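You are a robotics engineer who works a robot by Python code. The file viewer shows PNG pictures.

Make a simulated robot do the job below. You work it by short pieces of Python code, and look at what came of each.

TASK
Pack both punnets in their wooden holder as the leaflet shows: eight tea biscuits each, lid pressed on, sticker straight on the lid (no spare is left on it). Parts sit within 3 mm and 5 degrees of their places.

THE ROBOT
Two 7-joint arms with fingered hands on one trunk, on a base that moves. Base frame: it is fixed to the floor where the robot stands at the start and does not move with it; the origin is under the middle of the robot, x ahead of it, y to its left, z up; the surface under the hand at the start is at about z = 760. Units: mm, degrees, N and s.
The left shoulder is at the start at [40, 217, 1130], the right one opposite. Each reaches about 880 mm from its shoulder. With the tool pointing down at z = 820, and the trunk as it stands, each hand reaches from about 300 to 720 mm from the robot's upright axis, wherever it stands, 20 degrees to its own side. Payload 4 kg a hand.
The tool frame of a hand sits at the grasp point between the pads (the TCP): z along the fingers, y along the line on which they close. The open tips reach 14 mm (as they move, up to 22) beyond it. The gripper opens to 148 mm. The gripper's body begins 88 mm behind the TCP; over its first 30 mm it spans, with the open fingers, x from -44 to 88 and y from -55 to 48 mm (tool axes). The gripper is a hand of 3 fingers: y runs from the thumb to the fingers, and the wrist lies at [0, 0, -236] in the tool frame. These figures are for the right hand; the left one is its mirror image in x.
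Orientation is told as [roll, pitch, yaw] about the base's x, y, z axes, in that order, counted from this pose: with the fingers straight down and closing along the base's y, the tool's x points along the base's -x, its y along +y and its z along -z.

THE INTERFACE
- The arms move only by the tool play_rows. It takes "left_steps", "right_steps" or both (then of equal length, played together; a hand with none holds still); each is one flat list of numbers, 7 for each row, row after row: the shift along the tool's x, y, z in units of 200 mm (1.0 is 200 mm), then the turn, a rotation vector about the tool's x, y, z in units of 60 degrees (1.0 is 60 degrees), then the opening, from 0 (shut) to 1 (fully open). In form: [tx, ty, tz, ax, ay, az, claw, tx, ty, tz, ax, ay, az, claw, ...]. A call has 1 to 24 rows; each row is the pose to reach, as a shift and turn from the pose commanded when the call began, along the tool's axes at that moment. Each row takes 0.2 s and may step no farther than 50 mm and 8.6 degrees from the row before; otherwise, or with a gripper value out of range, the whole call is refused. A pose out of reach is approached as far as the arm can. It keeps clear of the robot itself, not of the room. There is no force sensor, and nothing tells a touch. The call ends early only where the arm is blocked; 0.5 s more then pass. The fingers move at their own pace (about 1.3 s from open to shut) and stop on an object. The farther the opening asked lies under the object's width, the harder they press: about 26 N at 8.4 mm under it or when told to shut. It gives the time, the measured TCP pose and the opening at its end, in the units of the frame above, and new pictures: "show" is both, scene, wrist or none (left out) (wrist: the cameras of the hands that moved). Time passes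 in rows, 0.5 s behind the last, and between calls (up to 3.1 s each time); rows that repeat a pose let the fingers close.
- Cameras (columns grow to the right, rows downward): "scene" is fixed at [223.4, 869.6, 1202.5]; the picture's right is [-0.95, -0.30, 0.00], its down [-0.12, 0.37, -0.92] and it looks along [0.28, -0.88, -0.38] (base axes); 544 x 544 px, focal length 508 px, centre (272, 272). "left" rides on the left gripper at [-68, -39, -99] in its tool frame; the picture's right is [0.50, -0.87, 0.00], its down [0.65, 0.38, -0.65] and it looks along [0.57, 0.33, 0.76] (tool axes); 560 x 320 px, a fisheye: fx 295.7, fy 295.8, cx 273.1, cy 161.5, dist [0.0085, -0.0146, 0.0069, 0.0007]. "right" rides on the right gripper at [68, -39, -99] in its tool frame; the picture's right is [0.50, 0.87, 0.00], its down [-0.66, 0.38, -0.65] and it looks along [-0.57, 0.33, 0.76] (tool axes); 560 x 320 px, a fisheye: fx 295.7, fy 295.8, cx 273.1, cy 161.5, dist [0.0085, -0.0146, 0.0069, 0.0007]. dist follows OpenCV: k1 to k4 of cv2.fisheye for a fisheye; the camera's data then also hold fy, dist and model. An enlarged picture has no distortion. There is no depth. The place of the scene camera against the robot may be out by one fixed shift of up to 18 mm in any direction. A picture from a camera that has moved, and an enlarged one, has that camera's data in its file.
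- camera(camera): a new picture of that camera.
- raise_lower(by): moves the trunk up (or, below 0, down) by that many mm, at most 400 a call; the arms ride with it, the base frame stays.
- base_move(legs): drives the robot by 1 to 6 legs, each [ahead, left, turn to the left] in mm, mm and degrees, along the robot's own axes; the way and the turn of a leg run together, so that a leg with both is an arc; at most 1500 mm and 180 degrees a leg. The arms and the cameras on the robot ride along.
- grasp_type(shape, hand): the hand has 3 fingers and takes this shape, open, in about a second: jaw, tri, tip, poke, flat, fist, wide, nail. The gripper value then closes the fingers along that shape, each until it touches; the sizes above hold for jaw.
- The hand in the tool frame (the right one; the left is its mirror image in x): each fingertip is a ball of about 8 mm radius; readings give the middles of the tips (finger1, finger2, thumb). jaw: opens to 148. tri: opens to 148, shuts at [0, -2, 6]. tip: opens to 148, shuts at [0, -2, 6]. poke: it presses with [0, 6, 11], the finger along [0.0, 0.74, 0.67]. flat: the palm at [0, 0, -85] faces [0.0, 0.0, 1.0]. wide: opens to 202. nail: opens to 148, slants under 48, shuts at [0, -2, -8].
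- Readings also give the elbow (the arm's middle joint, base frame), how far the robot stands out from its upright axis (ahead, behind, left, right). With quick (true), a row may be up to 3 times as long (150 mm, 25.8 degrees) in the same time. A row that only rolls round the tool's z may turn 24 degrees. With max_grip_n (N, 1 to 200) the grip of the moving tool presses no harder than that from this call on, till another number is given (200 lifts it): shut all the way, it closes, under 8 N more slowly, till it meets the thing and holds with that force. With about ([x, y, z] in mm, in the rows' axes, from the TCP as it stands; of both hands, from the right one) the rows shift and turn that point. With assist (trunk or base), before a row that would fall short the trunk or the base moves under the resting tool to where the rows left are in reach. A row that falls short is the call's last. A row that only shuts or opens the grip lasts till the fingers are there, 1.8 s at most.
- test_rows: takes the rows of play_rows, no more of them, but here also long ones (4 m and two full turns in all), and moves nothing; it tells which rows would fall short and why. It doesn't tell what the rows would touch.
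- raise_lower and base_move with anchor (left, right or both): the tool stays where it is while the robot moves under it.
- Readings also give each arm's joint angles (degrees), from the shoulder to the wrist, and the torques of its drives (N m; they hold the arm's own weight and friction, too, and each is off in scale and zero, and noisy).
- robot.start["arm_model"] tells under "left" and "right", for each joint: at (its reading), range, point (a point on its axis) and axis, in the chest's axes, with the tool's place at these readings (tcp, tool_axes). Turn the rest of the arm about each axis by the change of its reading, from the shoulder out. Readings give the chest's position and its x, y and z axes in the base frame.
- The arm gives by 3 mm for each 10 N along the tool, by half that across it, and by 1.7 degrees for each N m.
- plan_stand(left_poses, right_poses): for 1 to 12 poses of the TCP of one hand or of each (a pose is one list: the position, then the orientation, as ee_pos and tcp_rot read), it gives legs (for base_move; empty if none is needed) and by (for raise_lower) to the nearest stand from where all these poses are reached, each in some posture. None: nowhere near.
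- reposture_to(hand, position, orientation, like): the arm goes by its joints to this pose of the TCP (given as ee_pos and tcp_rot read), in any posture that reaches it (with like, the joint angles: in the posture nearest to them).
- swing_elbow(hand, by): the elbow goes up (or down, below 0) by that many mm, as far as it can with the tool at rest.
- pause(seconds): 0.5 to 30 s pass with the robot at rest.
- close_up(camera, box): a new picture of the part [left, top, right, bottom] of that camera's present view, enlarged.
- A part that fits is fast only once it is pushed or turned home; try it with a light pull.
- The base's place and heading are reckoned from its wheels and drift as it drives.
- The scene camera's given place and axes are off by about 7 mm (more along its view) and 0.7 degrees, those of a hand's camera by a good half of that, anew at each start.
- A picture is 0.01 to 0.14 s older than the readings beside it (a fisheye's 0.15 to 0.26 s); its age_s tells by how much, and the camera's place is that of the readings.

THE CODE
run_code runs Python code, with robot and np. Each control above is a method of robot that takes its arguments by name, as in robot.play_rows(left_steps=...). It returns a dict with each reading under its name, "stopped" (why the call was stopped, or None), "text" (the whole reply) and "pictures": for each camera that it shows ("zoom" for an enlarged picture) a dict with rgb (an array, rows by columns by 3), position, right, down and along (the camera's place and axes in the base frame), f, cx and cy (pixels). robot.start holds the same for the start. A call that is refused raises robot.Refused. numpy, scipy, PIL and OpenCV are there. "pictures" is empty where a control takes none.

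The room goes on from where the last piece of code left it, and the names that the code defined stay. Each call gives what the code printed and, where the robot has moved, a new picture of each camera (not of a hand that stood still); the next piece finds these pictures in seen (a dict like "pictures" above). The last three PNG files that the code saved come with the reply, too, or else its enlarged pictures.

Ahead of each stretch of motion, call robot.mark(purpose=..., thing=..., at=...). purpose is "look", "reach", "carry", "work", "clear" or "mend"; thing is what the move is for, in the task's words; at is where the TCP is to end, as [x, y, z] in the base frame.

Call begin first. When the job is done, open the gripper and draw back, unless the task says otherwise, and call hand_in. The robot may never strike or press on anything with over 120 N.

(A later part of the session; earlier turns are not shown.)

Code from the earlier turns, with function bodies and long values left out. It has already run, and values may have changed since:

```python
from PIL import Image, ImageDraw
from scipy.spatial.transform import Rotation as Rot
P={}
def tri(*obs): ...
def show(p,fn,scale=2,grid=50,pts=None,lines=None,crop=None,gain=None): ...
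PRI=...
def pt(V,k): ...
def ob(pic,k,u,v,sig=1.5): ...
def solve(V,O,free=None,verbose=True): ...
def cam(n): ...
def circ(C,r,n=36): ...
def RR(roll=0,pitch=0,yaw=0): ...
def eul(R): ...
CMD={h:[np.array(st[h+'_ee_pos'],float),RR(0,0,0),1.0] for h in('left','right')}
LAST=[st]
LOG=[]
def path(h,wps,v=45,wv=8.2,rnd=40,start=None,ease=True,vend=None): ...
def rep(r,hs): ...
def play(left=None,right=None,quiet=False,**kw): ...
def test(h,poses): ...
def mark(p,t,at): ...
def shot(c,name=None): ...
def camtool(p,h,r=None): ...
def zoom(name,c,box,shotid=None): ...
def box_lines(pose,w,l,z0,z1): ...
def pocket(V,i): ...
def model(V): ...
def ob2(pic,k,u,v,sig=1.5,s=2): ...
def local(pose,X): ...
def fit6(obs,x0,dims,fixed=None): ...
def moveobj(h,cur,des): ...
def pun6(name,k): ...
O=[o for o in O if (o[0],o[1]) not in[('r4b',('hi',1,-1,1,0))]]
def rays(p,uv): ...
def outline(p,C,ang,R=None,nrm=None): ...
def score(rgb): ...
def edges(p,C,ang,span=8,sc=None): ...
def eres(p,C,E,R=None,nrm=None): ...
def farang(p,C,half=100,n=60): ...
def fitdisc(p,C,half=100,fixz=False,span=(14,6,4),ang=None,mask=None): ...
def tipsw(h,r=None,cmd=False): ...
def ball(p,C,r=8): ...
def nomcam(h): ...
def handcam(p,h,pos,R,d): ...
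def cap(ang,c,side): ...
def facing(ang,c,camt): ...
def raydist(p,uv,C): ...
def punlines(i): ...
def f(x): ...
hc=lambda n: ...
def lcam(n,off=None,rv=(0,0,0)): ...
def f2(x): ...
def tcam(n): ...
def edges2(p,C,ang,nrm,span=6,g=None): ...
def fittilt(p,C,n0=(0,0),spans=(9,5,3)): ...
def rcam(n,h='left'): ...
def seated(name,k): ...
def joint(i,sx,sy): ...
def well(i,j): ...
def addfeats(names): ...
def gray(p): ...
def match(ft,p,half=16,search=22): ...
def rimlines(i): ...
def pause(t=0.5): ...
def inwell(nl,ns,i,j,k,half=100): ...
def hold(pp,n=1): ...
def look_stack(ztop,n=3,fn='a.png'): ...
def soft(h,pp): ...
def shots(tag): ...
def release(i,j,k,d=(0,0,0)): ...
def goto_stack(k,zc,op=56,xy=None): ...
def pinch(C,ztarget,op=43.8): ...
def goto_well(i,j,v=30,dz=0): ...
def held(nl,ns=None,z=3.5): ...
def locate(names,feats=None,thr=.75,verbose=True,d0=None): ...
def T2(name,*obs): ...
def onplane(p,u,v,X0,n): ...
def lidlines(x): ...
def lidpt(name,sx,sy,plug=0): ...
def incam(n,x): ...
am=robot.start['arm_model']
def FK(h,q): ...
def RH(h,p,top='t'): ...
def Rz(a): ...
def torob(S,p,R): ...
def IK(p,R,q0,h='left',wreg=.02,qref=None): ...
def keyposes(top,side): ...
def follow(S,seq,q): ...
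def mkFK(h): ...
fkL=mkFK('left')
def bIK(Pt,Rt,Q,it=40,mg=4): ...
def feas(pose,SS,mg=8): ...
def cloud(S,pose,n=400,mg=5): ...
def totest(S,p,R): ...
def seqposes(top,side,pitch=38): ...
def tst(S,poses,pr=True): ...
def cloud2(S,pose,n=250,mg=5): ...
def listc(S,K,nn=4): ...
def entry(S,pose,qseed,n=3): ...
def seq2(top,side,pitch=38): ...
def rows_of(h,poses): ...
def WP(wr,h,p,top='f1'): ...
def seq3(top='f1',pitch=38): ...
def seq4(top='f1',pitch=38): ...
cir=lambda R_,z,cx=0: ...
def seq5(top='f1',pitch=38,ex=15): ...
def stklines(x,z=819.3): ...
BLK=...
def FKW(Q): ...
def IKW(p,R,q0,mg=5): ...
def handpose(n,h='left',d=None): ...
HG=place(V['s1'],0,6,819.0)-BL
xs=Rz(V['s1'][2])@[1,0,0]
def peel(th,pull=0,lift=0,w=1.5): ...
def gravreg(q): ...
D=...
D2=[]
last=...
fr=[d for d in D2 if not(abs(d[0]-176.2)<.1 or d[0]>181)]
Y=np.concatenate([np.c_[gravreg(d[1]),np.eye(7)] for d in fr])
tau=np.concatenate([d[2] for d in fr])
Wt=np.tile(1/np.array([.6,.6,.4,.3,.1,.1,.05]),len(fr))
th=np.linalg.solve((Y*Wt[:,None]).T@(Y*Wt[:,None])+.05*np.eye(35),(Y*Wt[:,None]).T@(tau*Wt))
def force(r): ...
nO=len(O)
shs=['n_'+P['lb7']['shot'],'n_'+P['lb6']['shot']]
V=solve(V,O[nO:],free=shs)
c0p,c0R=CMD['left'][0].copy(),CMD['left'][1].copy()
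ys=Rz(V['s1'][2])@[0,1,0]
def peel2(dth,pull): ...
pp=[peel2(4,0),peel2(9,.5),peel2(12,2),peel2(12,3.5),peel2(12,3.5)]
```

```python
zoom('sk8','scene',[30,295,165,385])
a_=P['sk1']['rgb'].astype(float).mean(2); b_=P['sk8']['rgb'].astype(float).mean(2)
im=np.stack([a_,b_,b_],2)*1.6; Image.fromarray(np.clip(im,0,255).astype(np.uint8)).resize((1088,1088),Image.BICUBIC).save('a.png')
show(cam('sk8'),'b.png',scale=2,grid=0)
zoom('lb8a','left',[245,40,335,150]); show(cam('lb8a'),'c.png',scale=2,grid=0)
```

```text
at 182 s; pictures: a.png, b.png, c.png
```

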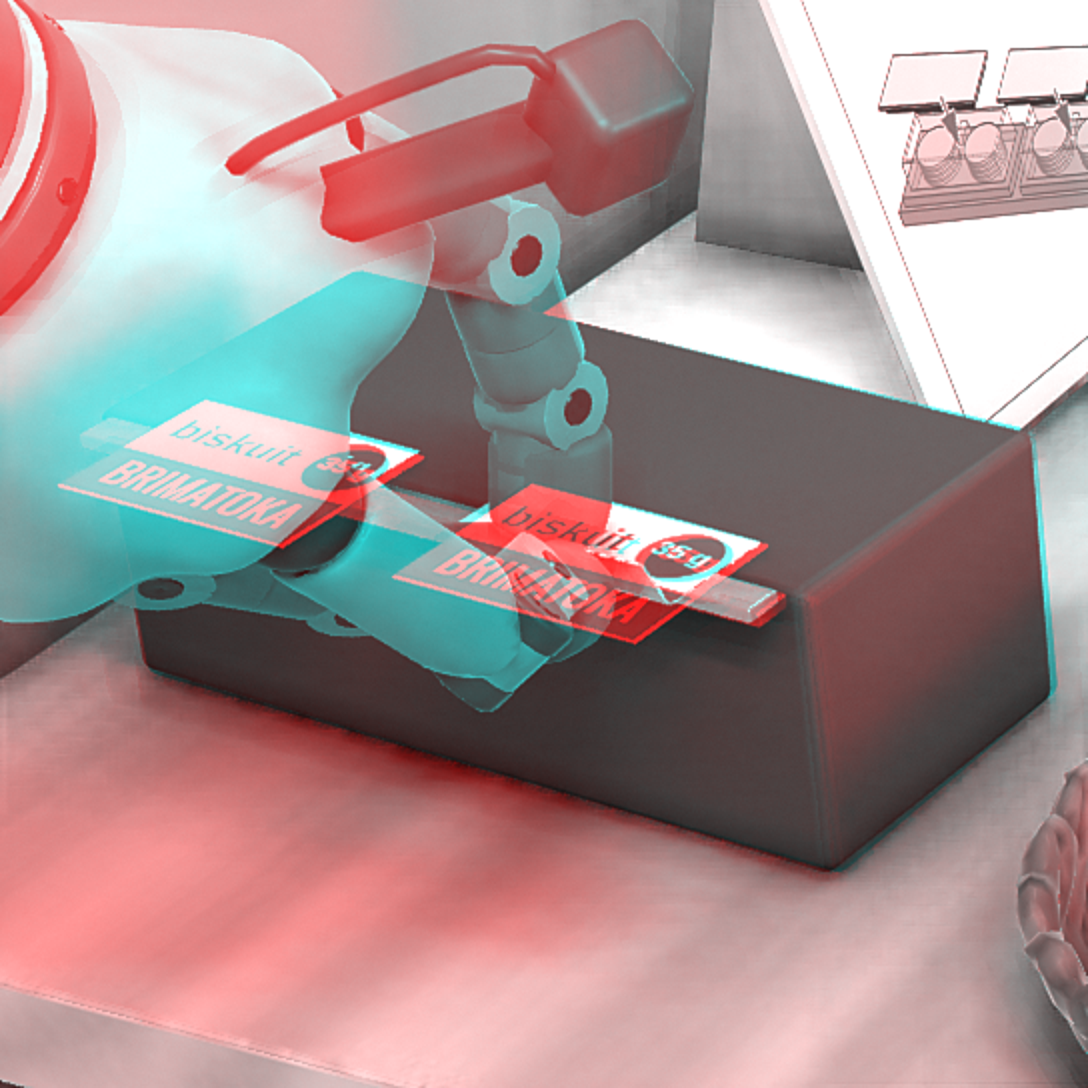

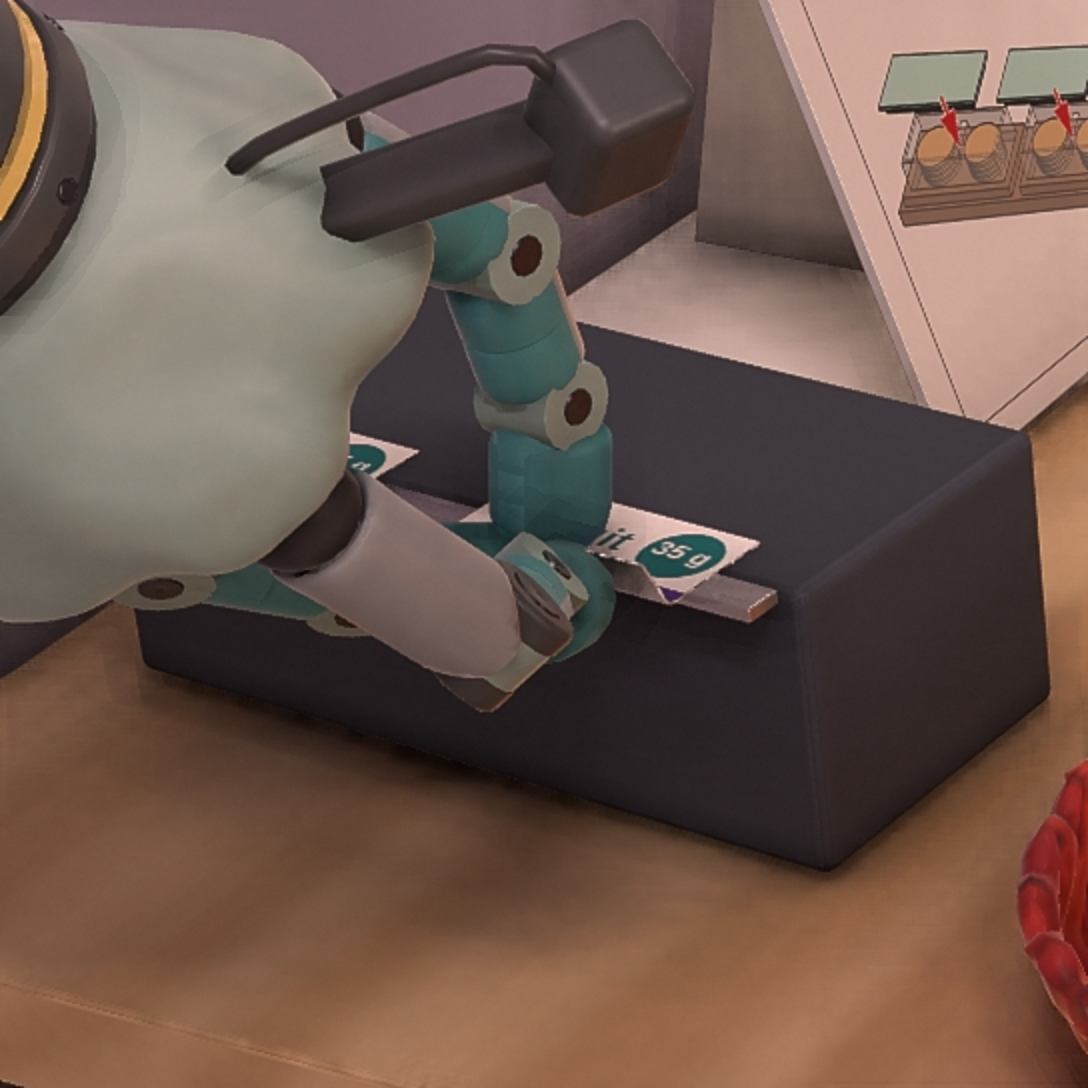

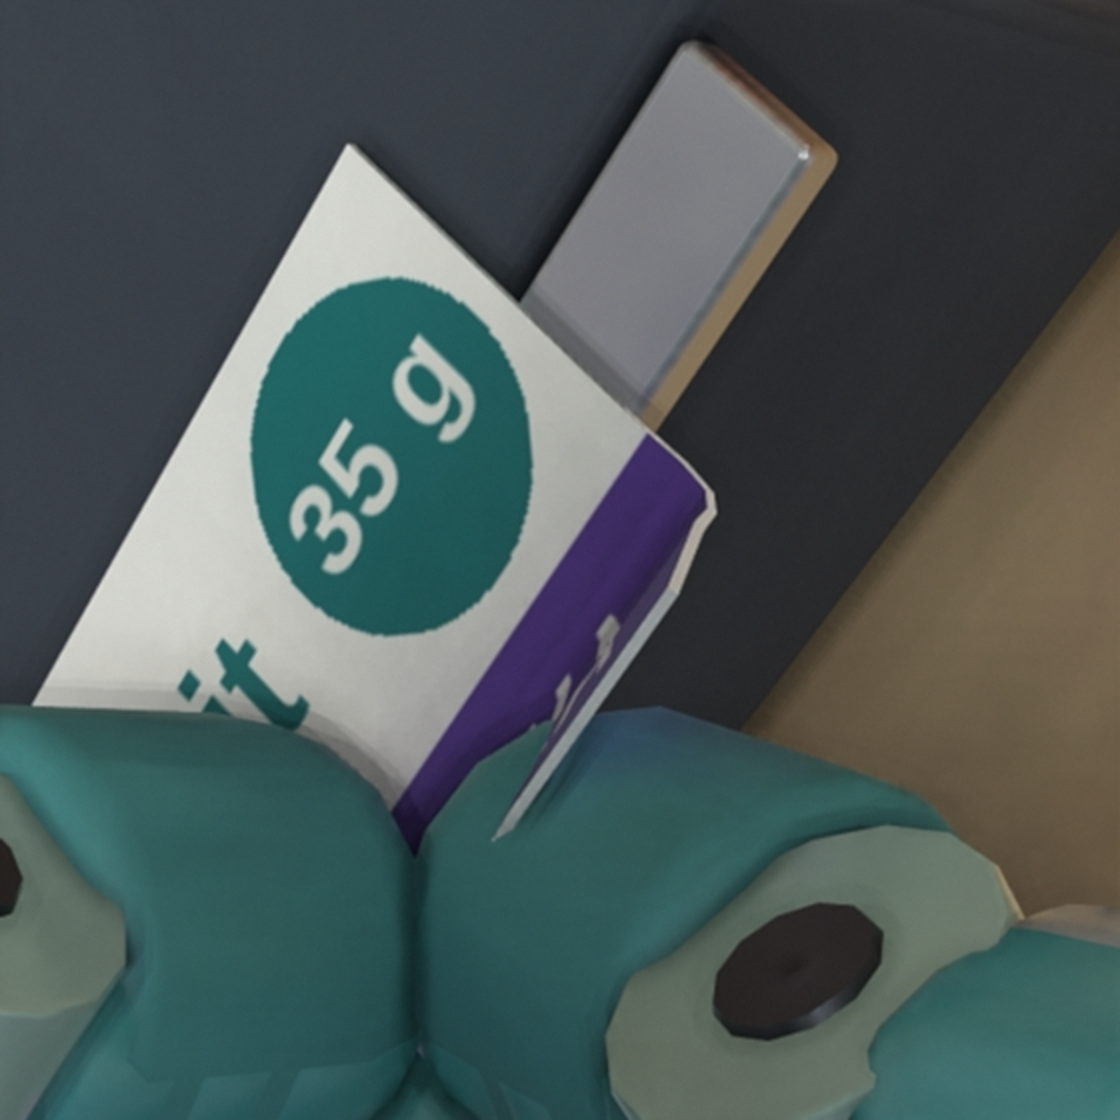

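```python
V['s1b']=V['s1'].copy(); 
hp_,hR_=handpose('lb8'); l=LOG[-1]
print('hand (given pose + prior)',local(V['s1'],hp_),[np.round(local(V['s1'],hp_+hR_@t),1) for t in np.array(l[0]['left_fingertips'])])
for nm_,obs in [('far',[('lb8a',348,143),('sb8',908,581)]),('corner',[('lb8a',668,586),('sb8',668,629)]),('bend',[('lb8a',711,500),('sb8',722,709)]),('strip',[('lb8a',805,154),('sb8',885,722)])]:
    X,e=tri(*[(cam(n),u/2,v/2) for n,u,v in obs]); print(nm_,local(V['s1'],X),e)
c1p,c1R=CMD['left'][0].copy(),CMD['left'][1].copy()
def peel3(dth,dpitch,pull):
    M=Rot.from_rotvec(np.radians(dth)*xs).as_matrix(); M2=Rot.from_rotvec(np.radians(dpitch)*xs).as_matrix(); a=np.radians(60+dth)
    pin=c1p+c1R[:,2]*5; R=M2@c1R; pin2=HG+M@(pin-HG)+pull*(np.cos(a)*ys+[0,0,np.sin(a)])
    return (pin2-R[:,2]*5,R,1.5/148)
for dp in(10,20,30,40):
    t_=robot.test_rows(left_steps=rows_of('left',[peel3(dp*s,dp*s,0) for s in(.25,.5,.75,1)])); print(dp,t_['text'][:160])
```

```text
hand (given pose + prior) [  2.19  16.73 831.45] [array([  2.2,   7.9, 832.7]), array([  6.9,  16.9, 825.4]), array([ -4.7,  16.4, 824.8])]
far [-23.65 -19.12 818.3 ] [0.5, 0.5]
corner [-23.98  11.15 829.93] [0.7, 0.7]
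bend [-23.98   6.19 819.39] [0.8, 0.8]
strip [-36.73   0.34 818.06] [0.4, 0.4]
10 every row is in reach
left fingertips at the last pose, as now bent (base frame): [[644.0, 325.0, 838.0], [650.0, 335.0, 832.0], [638.0, 336.0, 831.0]]
20 every row is in reach
left fingertips at the last pose, as now bent (base frame): [[644.0, 322.0, 838.0], [650.0, 333.0, 834.0], [638.0, 333.0, 833.0]]
30 every row is in reach
left fingertips at the last pose, as now bent (base frame): [[644.0, 319.0, 837.0], [650.0, 330.0, 835.0], [638.0, 331.0, 834.0]]
40 every row is in reach
left fingertips at the last pose, as now bent (base frame): [[644.0, 316.0, 836.0], [649.0, 328.0, 836.0], [638.0, 329.0, 835.0]]
at 182 s; pictures: scene
```

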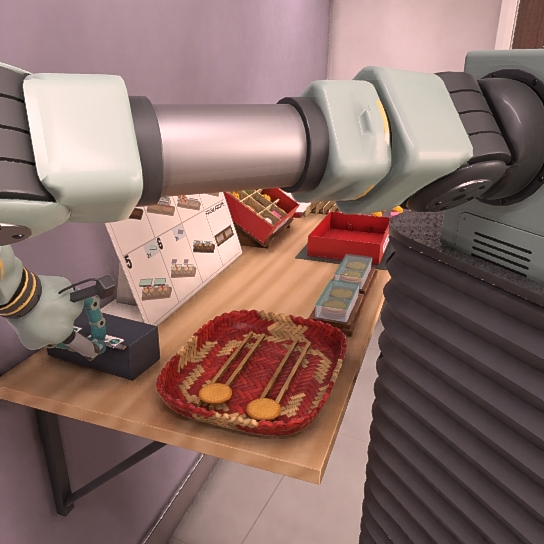

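```python
HG=HG+np.array([0,1.0,0])
pp=[peel3(3,3,-.7),peel3(9,9,-1.2),peel3(16,16,-1.2),peel3(23,22,-1.2),peel3(28,26,-1.2),peel3(30,27,-1.2),peel3(30,27,-1.2),peel3(30,27,-1.2)]
mark('work','peel sticker 1 off the dispenser',pp[-1][0])
play(left=pp); print(force(LAST[0])[0])
zoom('lb9','left',[150,40,400,260]); show(cam('lb9'),'a.png',scale=2,grid=0)
zoom('sb9','scene',[70,305,135,370]); show(cam('sb9'),'b.png',scale=2,grid=0,lines=stklines(V['s1']))
```

```text
left t 186.0 pos [644.0, 329.4, 836.9] err [-2.03  0.36 -2.49] rot [7.3, -12.4, -126.1] w 4.1 tips [[-6.4, 3.7, 5.0], [6.0, 2.0, 4.4], [0.2, -8.0, 5.2]] q [-35.5, 131.8, -24.8, 105.8, -16.2, 25.5, 141.5] elb [519.4, 453.4, 1304.1]
[-3.02  0.58 23.31]
at 186 s; pictures: scene, left, a.png, b.png
```

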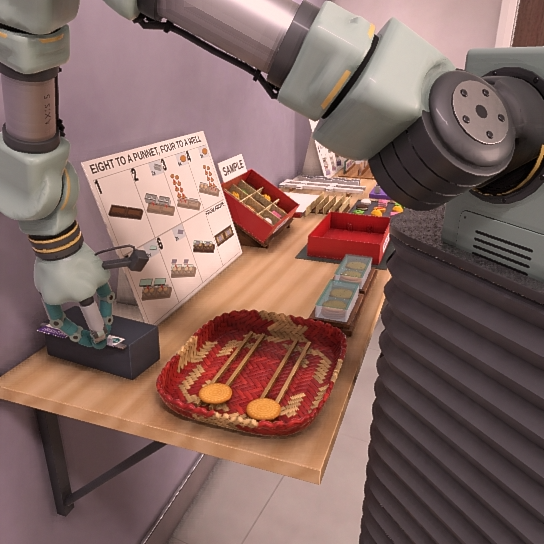

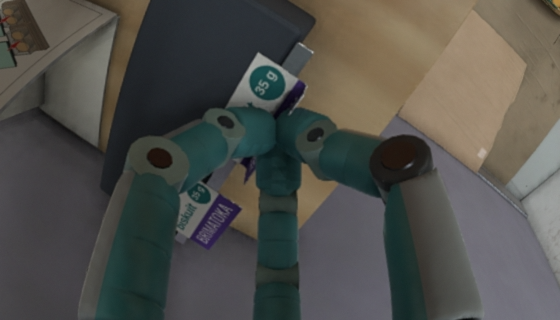

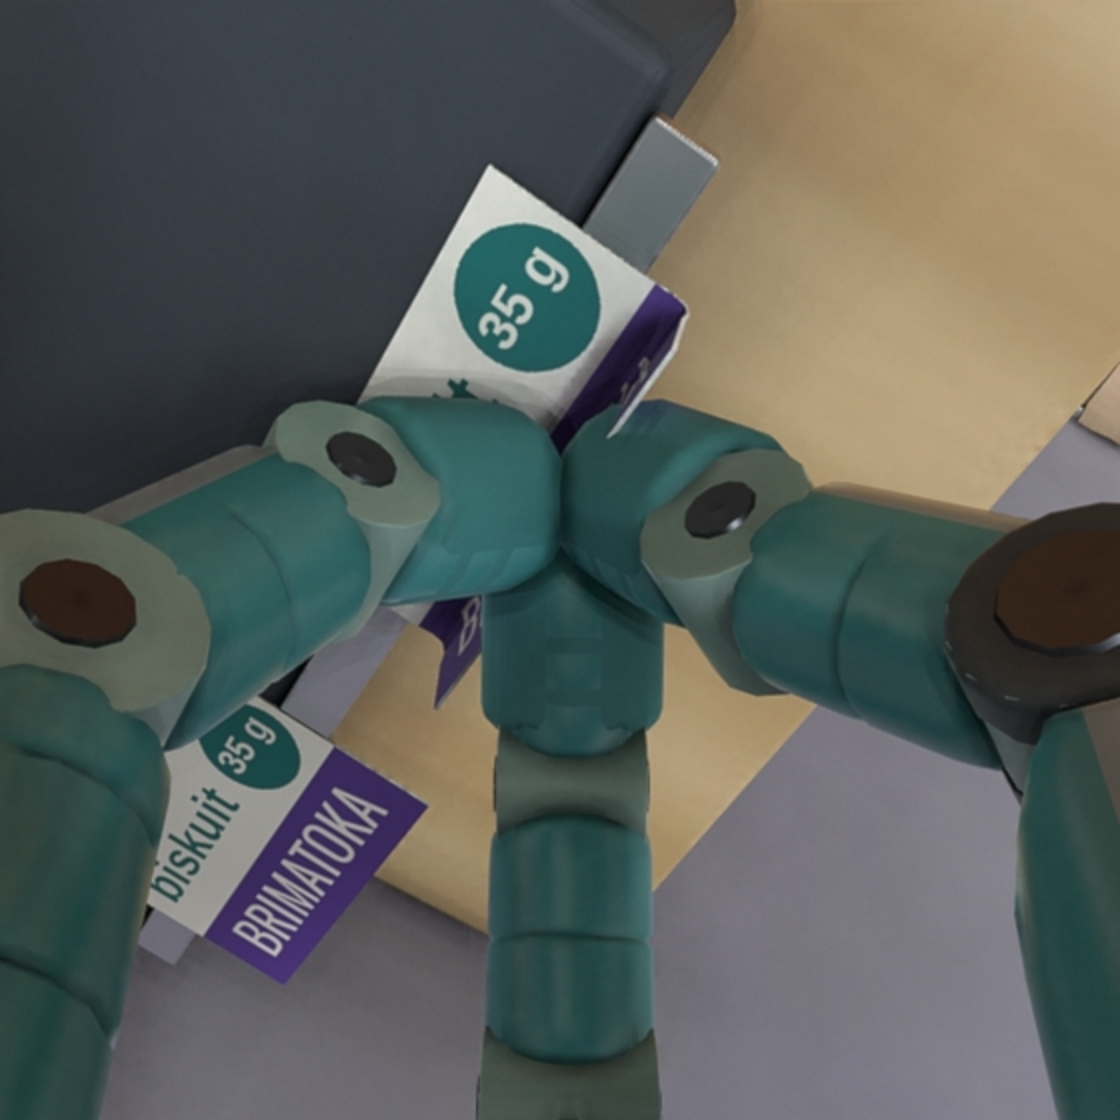

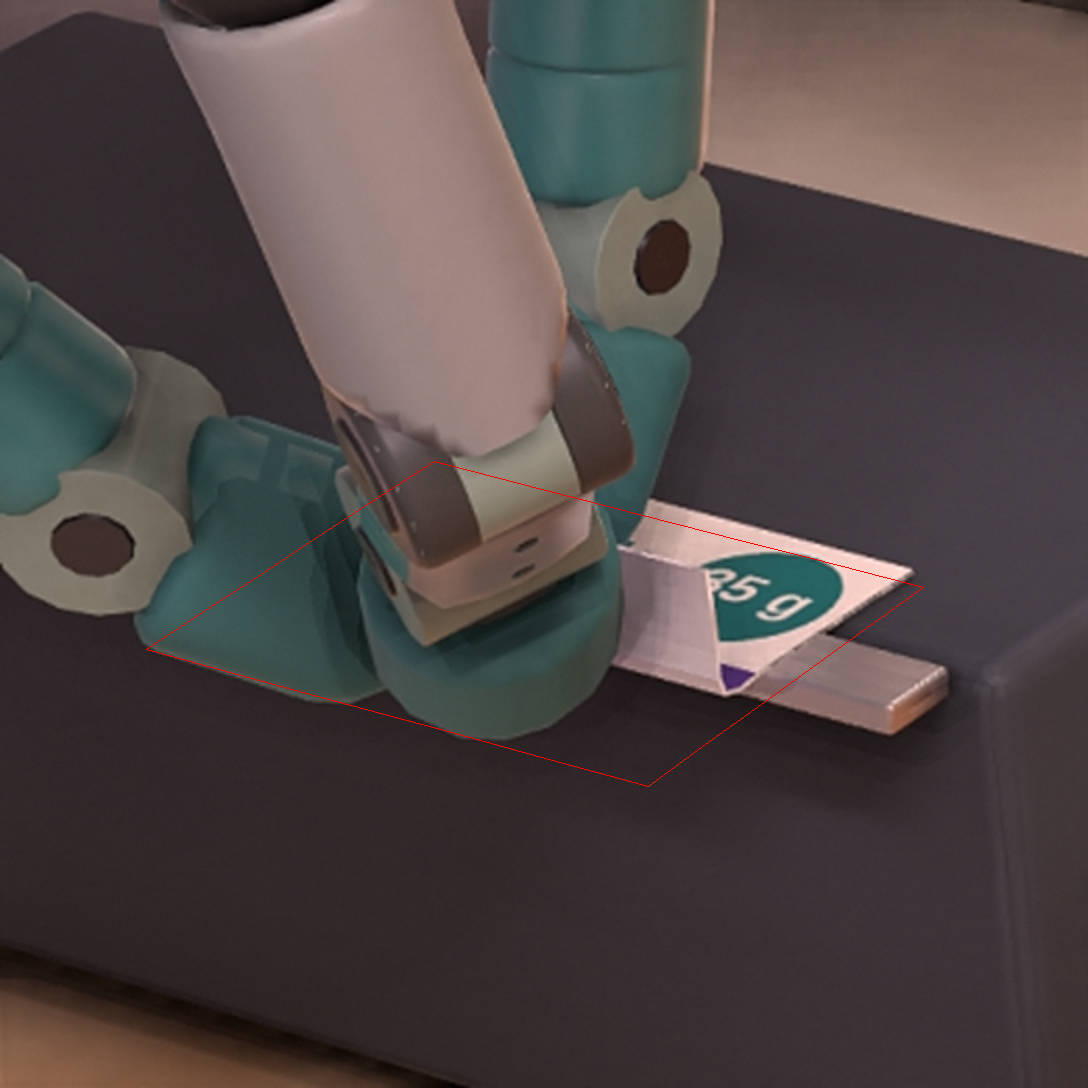

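```python
mark('work','peel sticker 1 off the dispenser',CMD['left'][0])
play(left=[tuple(CMD['left'])]*3,max_grip_n=40)
print(LAST[0]['left_joint torques'],LOG[-2][0]['left_joint torques'])
zoom('lb10','left',[150,40,400,260]); show(cam('lb10'),'a.png',scale=2,grid=0)
zoom('sb10','scene',[70,305,135,370]); show(cam('sb10'),'b.png',scale=2,grid=0,lines=stklines(V['s1']))
```

```text
left t 186.7 pos [644.0, 329.1, 837.0] err [-2.03  0.06 -2.39] rot [7.3, -12.5, -126.2] w 4.2 tips [[-5.6, 2.8, 3.9], [7.0, 1.3, 3.6], [0.7, -7.6, 4.2]] q [-35.5, 131.8, -24.8, 105.8, -16.2, 25.5, 141.5] elb [519.1, 450.6, 1306.4]
[14.95, 10.35, 3.35, -1.08, 0.71, 0.53, -0.01] [14.34, 10.81, 3.52, -0.98, 0.72, 0.59, 0.01]
at 187 s; pictures: scene, a.png, b.png
```

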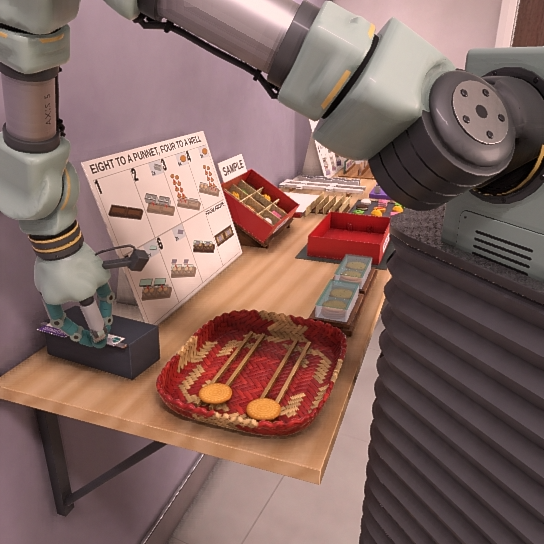

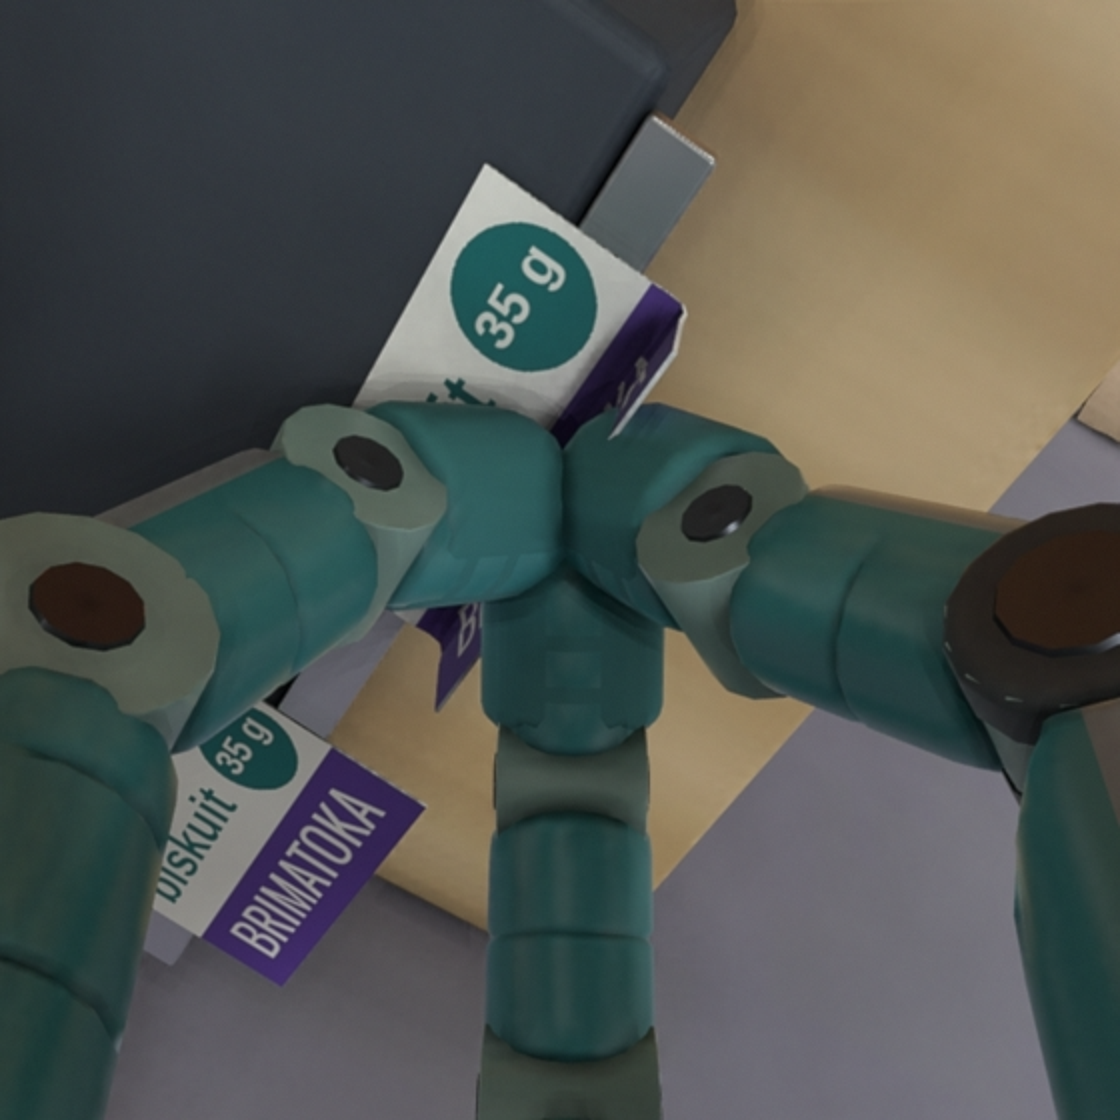

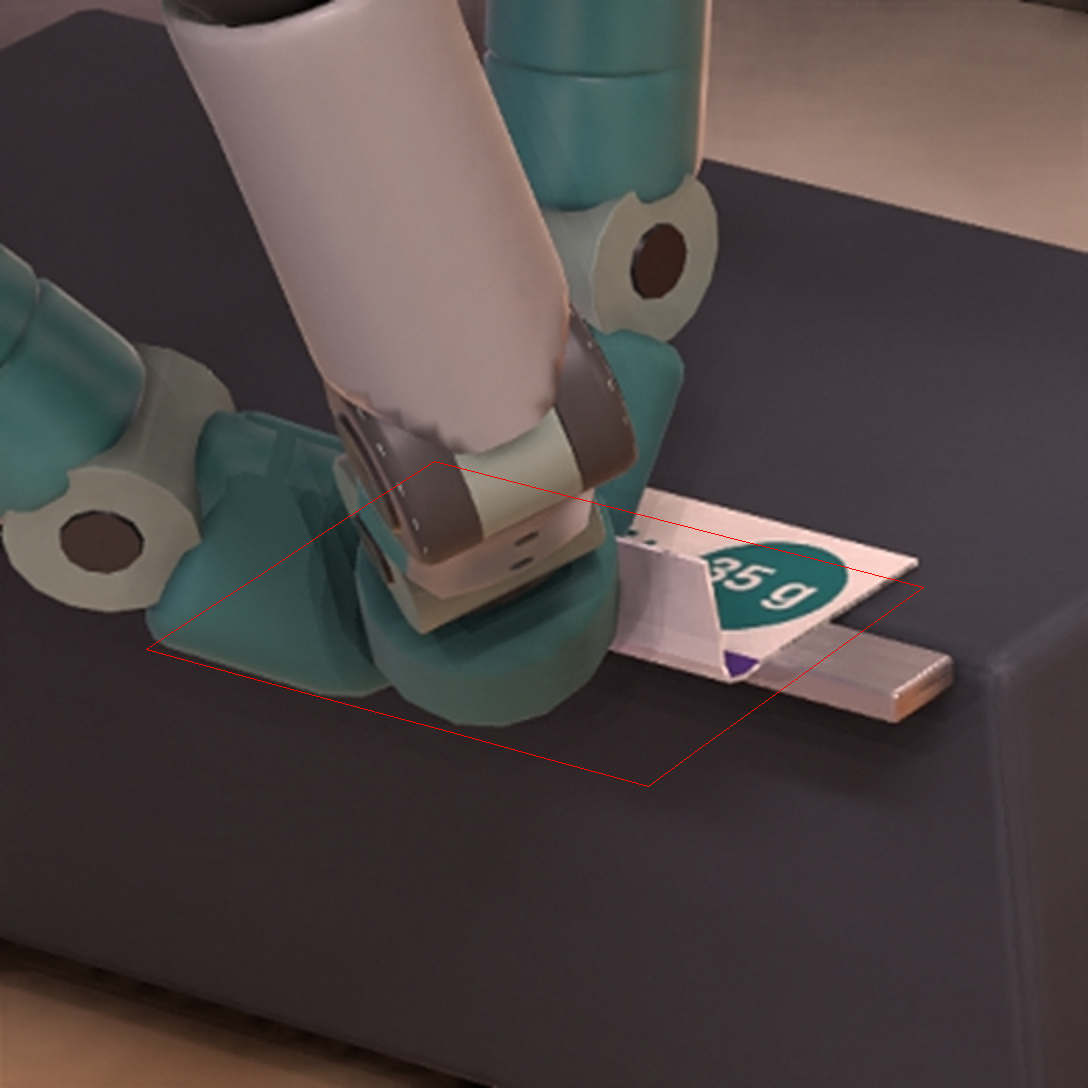

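```python
c2p,c2R=CMD['left'][0].copy(),CMD['left'][1].copy()
mark('mend','set the dispenser down and let go of sticker 1',c2p+[0,0,10])
w=1.5/148
pp=[(c2p+[0,0,-2],c2R,w),(c2p+[0,.5,-4.5],c2R,w),(c2p+[0,1,-6],c2R,w),(c2p+[0,1,-6],c2R,14/148),(c2p+[0,2,-1],c2R,22/148),(c2p+[0,4,8],c2R,22/148),(c2p+[0,5,12],c2R,22/148),(c2p+[0,5,12],c2R,22/148)]
play(left=pp,max_grip_n=30)
print(LAST[0]['left_joint torques'],LOG[-2][0]['left_joint torques'])
zoom('lb11','left',[150,20,400,260]); show(cam('lb11'),'a.png',scale=2,grid=0)
zoom('sb11','scene',[70,305,135,370]); show(cam('sb11'),'b.png',scale=2,grid=0,lines=stklines(V['s1']))
```

```text
left t 189.3 pos [645.6, 333.0, 850.9] err [-0.43 -1.04 -0.49] rot [7.4, -12.8, -126.0] w 18.7 tips [[-9.3, 5.5, 3.3], [7.7, 4.4, 1.9], [0.1, -12.5, 3.1]] q [-32.8, 132.2, -26.6, 105.9, -16.3, 27.7, 140.3] elb [512.4, 457.2, 1311.6]
[11.98, 9.94, 1.62, -1.92, 0.12, 0.23, -0.06] [14.95, 10.35, 3.35, -1.08, 0.71, 0.53, -0.01]
at 189 s; pictures: scene, left, a.png, b.png
```

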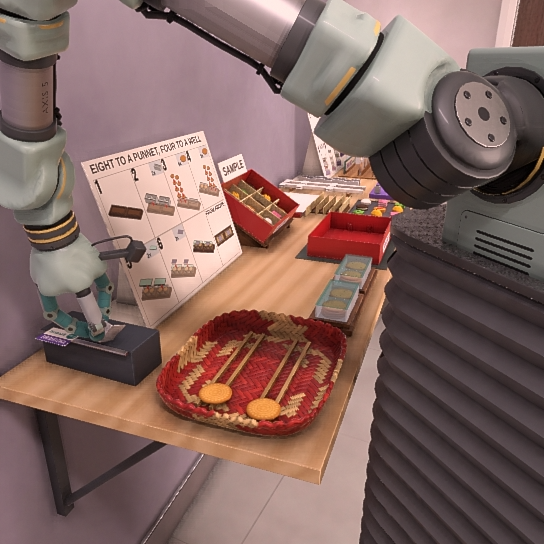

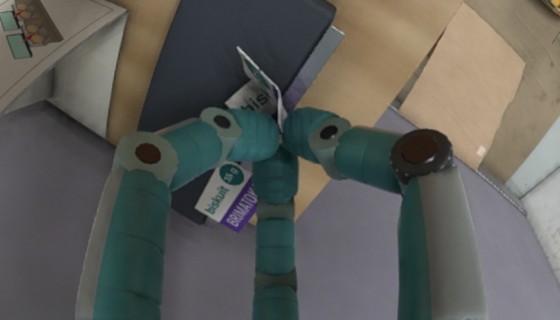

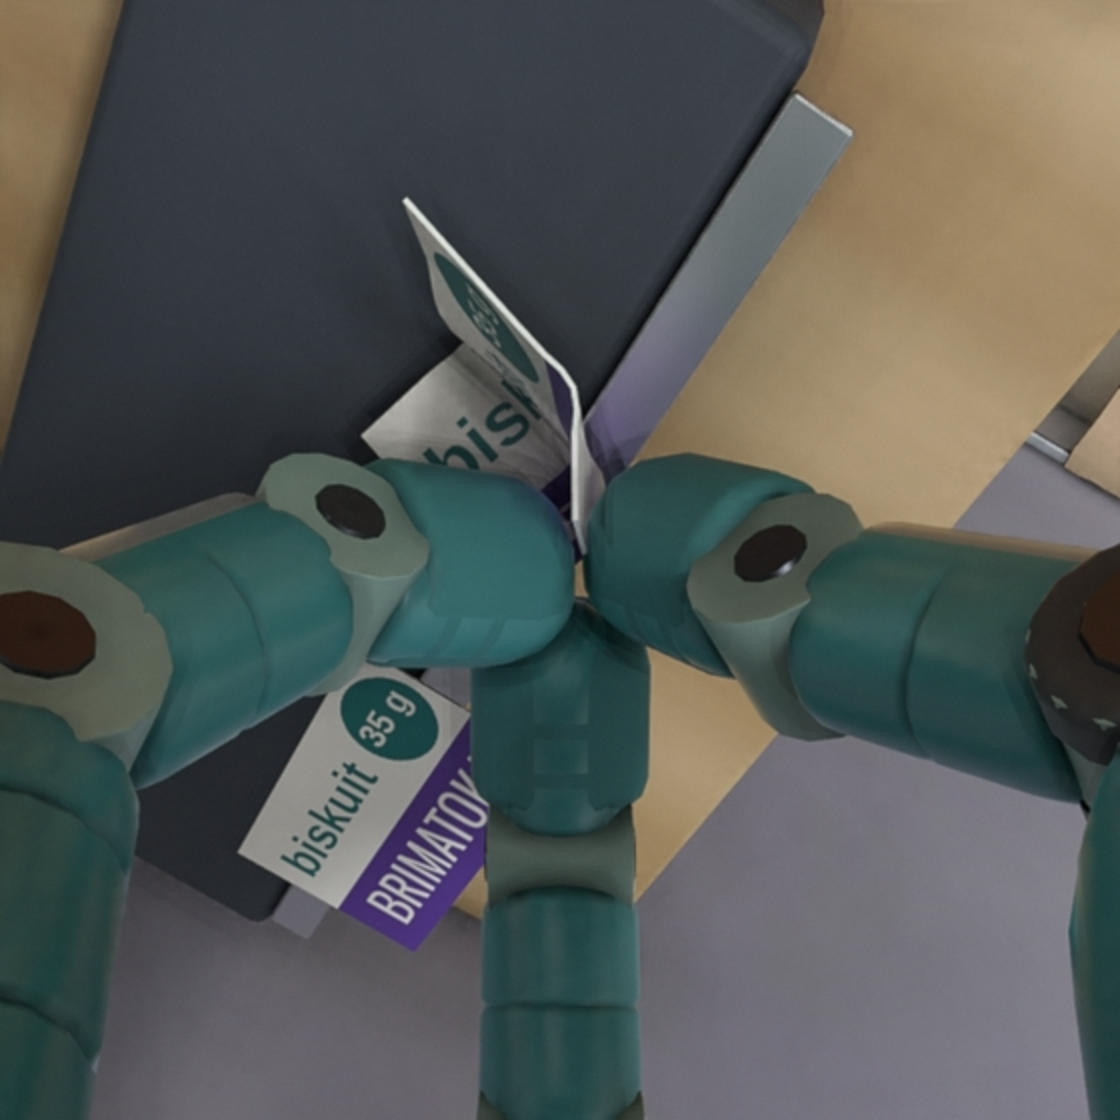

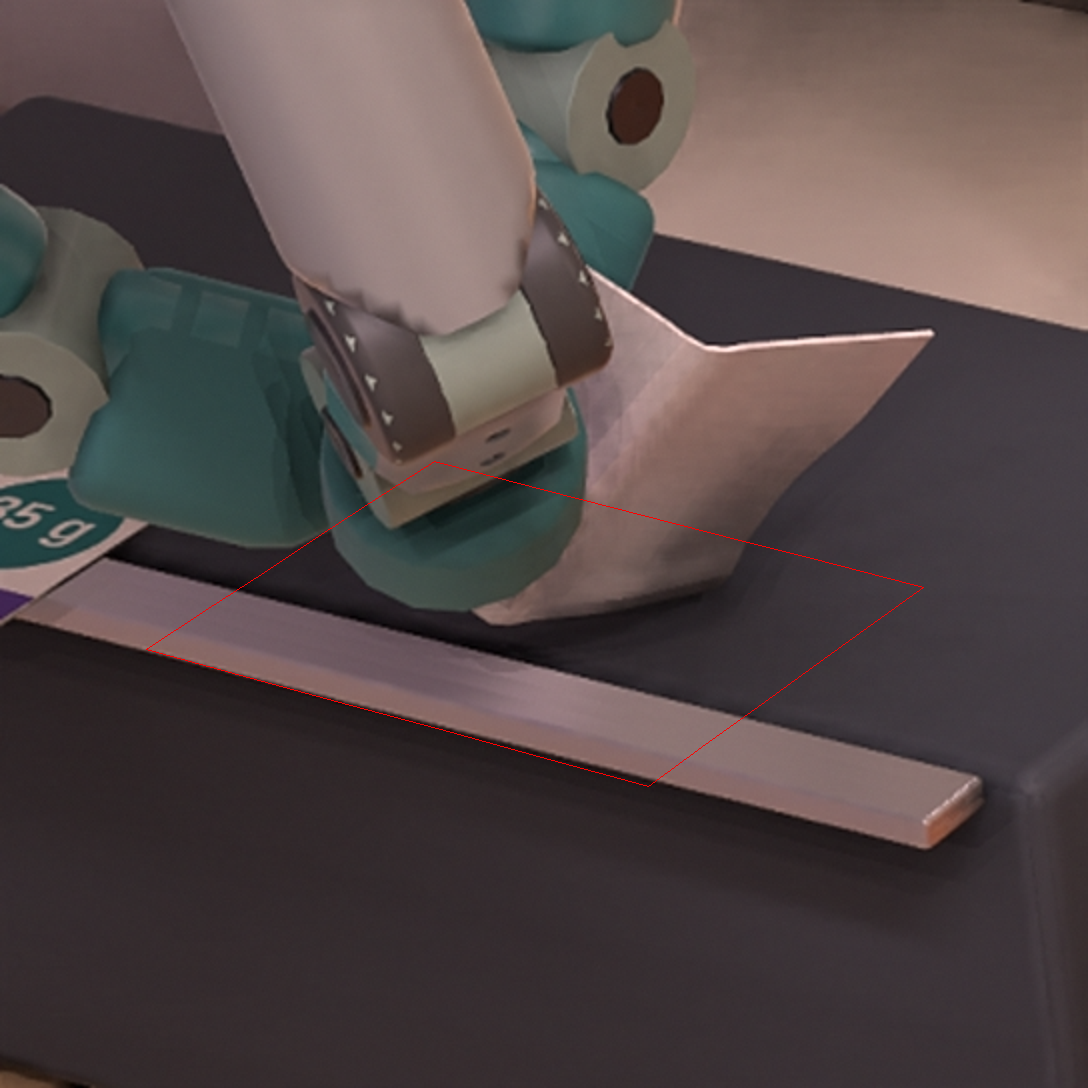

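```python
print(LAST[0]['text'])
zoom('sk11','scene',[30,285,165,400]); show(cam('sk11'),'a.png',scale=2,grid=0,lines=[BLK+BLK[:1]])
zoom('lb11a','left',[215,35,325,175]); show(cam('lb11a'),'b.png',scale=2,grid=0)
zoom('sb11b','scene',[88,315,130,350]); show(cam('sb11b'),'c.png',scale=2,grid=0)
```

```text
t: 189.3
left_ee_pos: [645.6, 333.0, 850.9]
left_tcp_rot: [7.4, -12.8, -126.0]
left_width: 18.7
left_shape: jaw
left_fingertips: [[-9.3, 5.5, 3.3], [7.7, 4.4, 1.9], [0.1, -12.5, 3.1]]
left_joint angles: [-32.8, 132.2, -26.6, 105.9, -16.3, 27.7, 140.3]
left_joint torques: [11.98, 9.94, 1.62, -1.92, 0.12, 0.23, -0.06]
left_elbow: [512.4, 457.2, 1311.6]
right_ee_pos: [4.5, -290.3, 960.8]
right_tcp_rot: [0.0, 0.0, 20.7]
right_width: 92.8
right_shape: jaw
right_fingertips: [[46.2, 27.6, 5.6], [-46.5, 27.2, 6.0], [-0.4, -52.5, 7.1]]
right_joint angles: [114.7, 79.6, -104.6, 124.9, -120.4, 117.3, 30.8]
right_joint torques: [5.59, -5.96, 6.61, -1.64, -0.17, 0.01, -0.01]
right_elbow: [-274.6, -260.8, 1162.0]
left joints allow a turn about the tool's z of: [350.0, -80.0]
trunk travel left (down, up): [-299.0, 206.0]
robot x, y, heading: [32.6, 231.3, -44.4]
stands out: [425.0, 276.0, 599.0, 641.0]
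chest position: [35.4, 232.7, 1133.3]
chest axes: [[0.7158, -0.6983, -0.003], [0.6983, 0.7158, 0.0], [0.0022, -0.0021, 1.0]]
at 189 s; pictures: a.png, b.png, c.png
```

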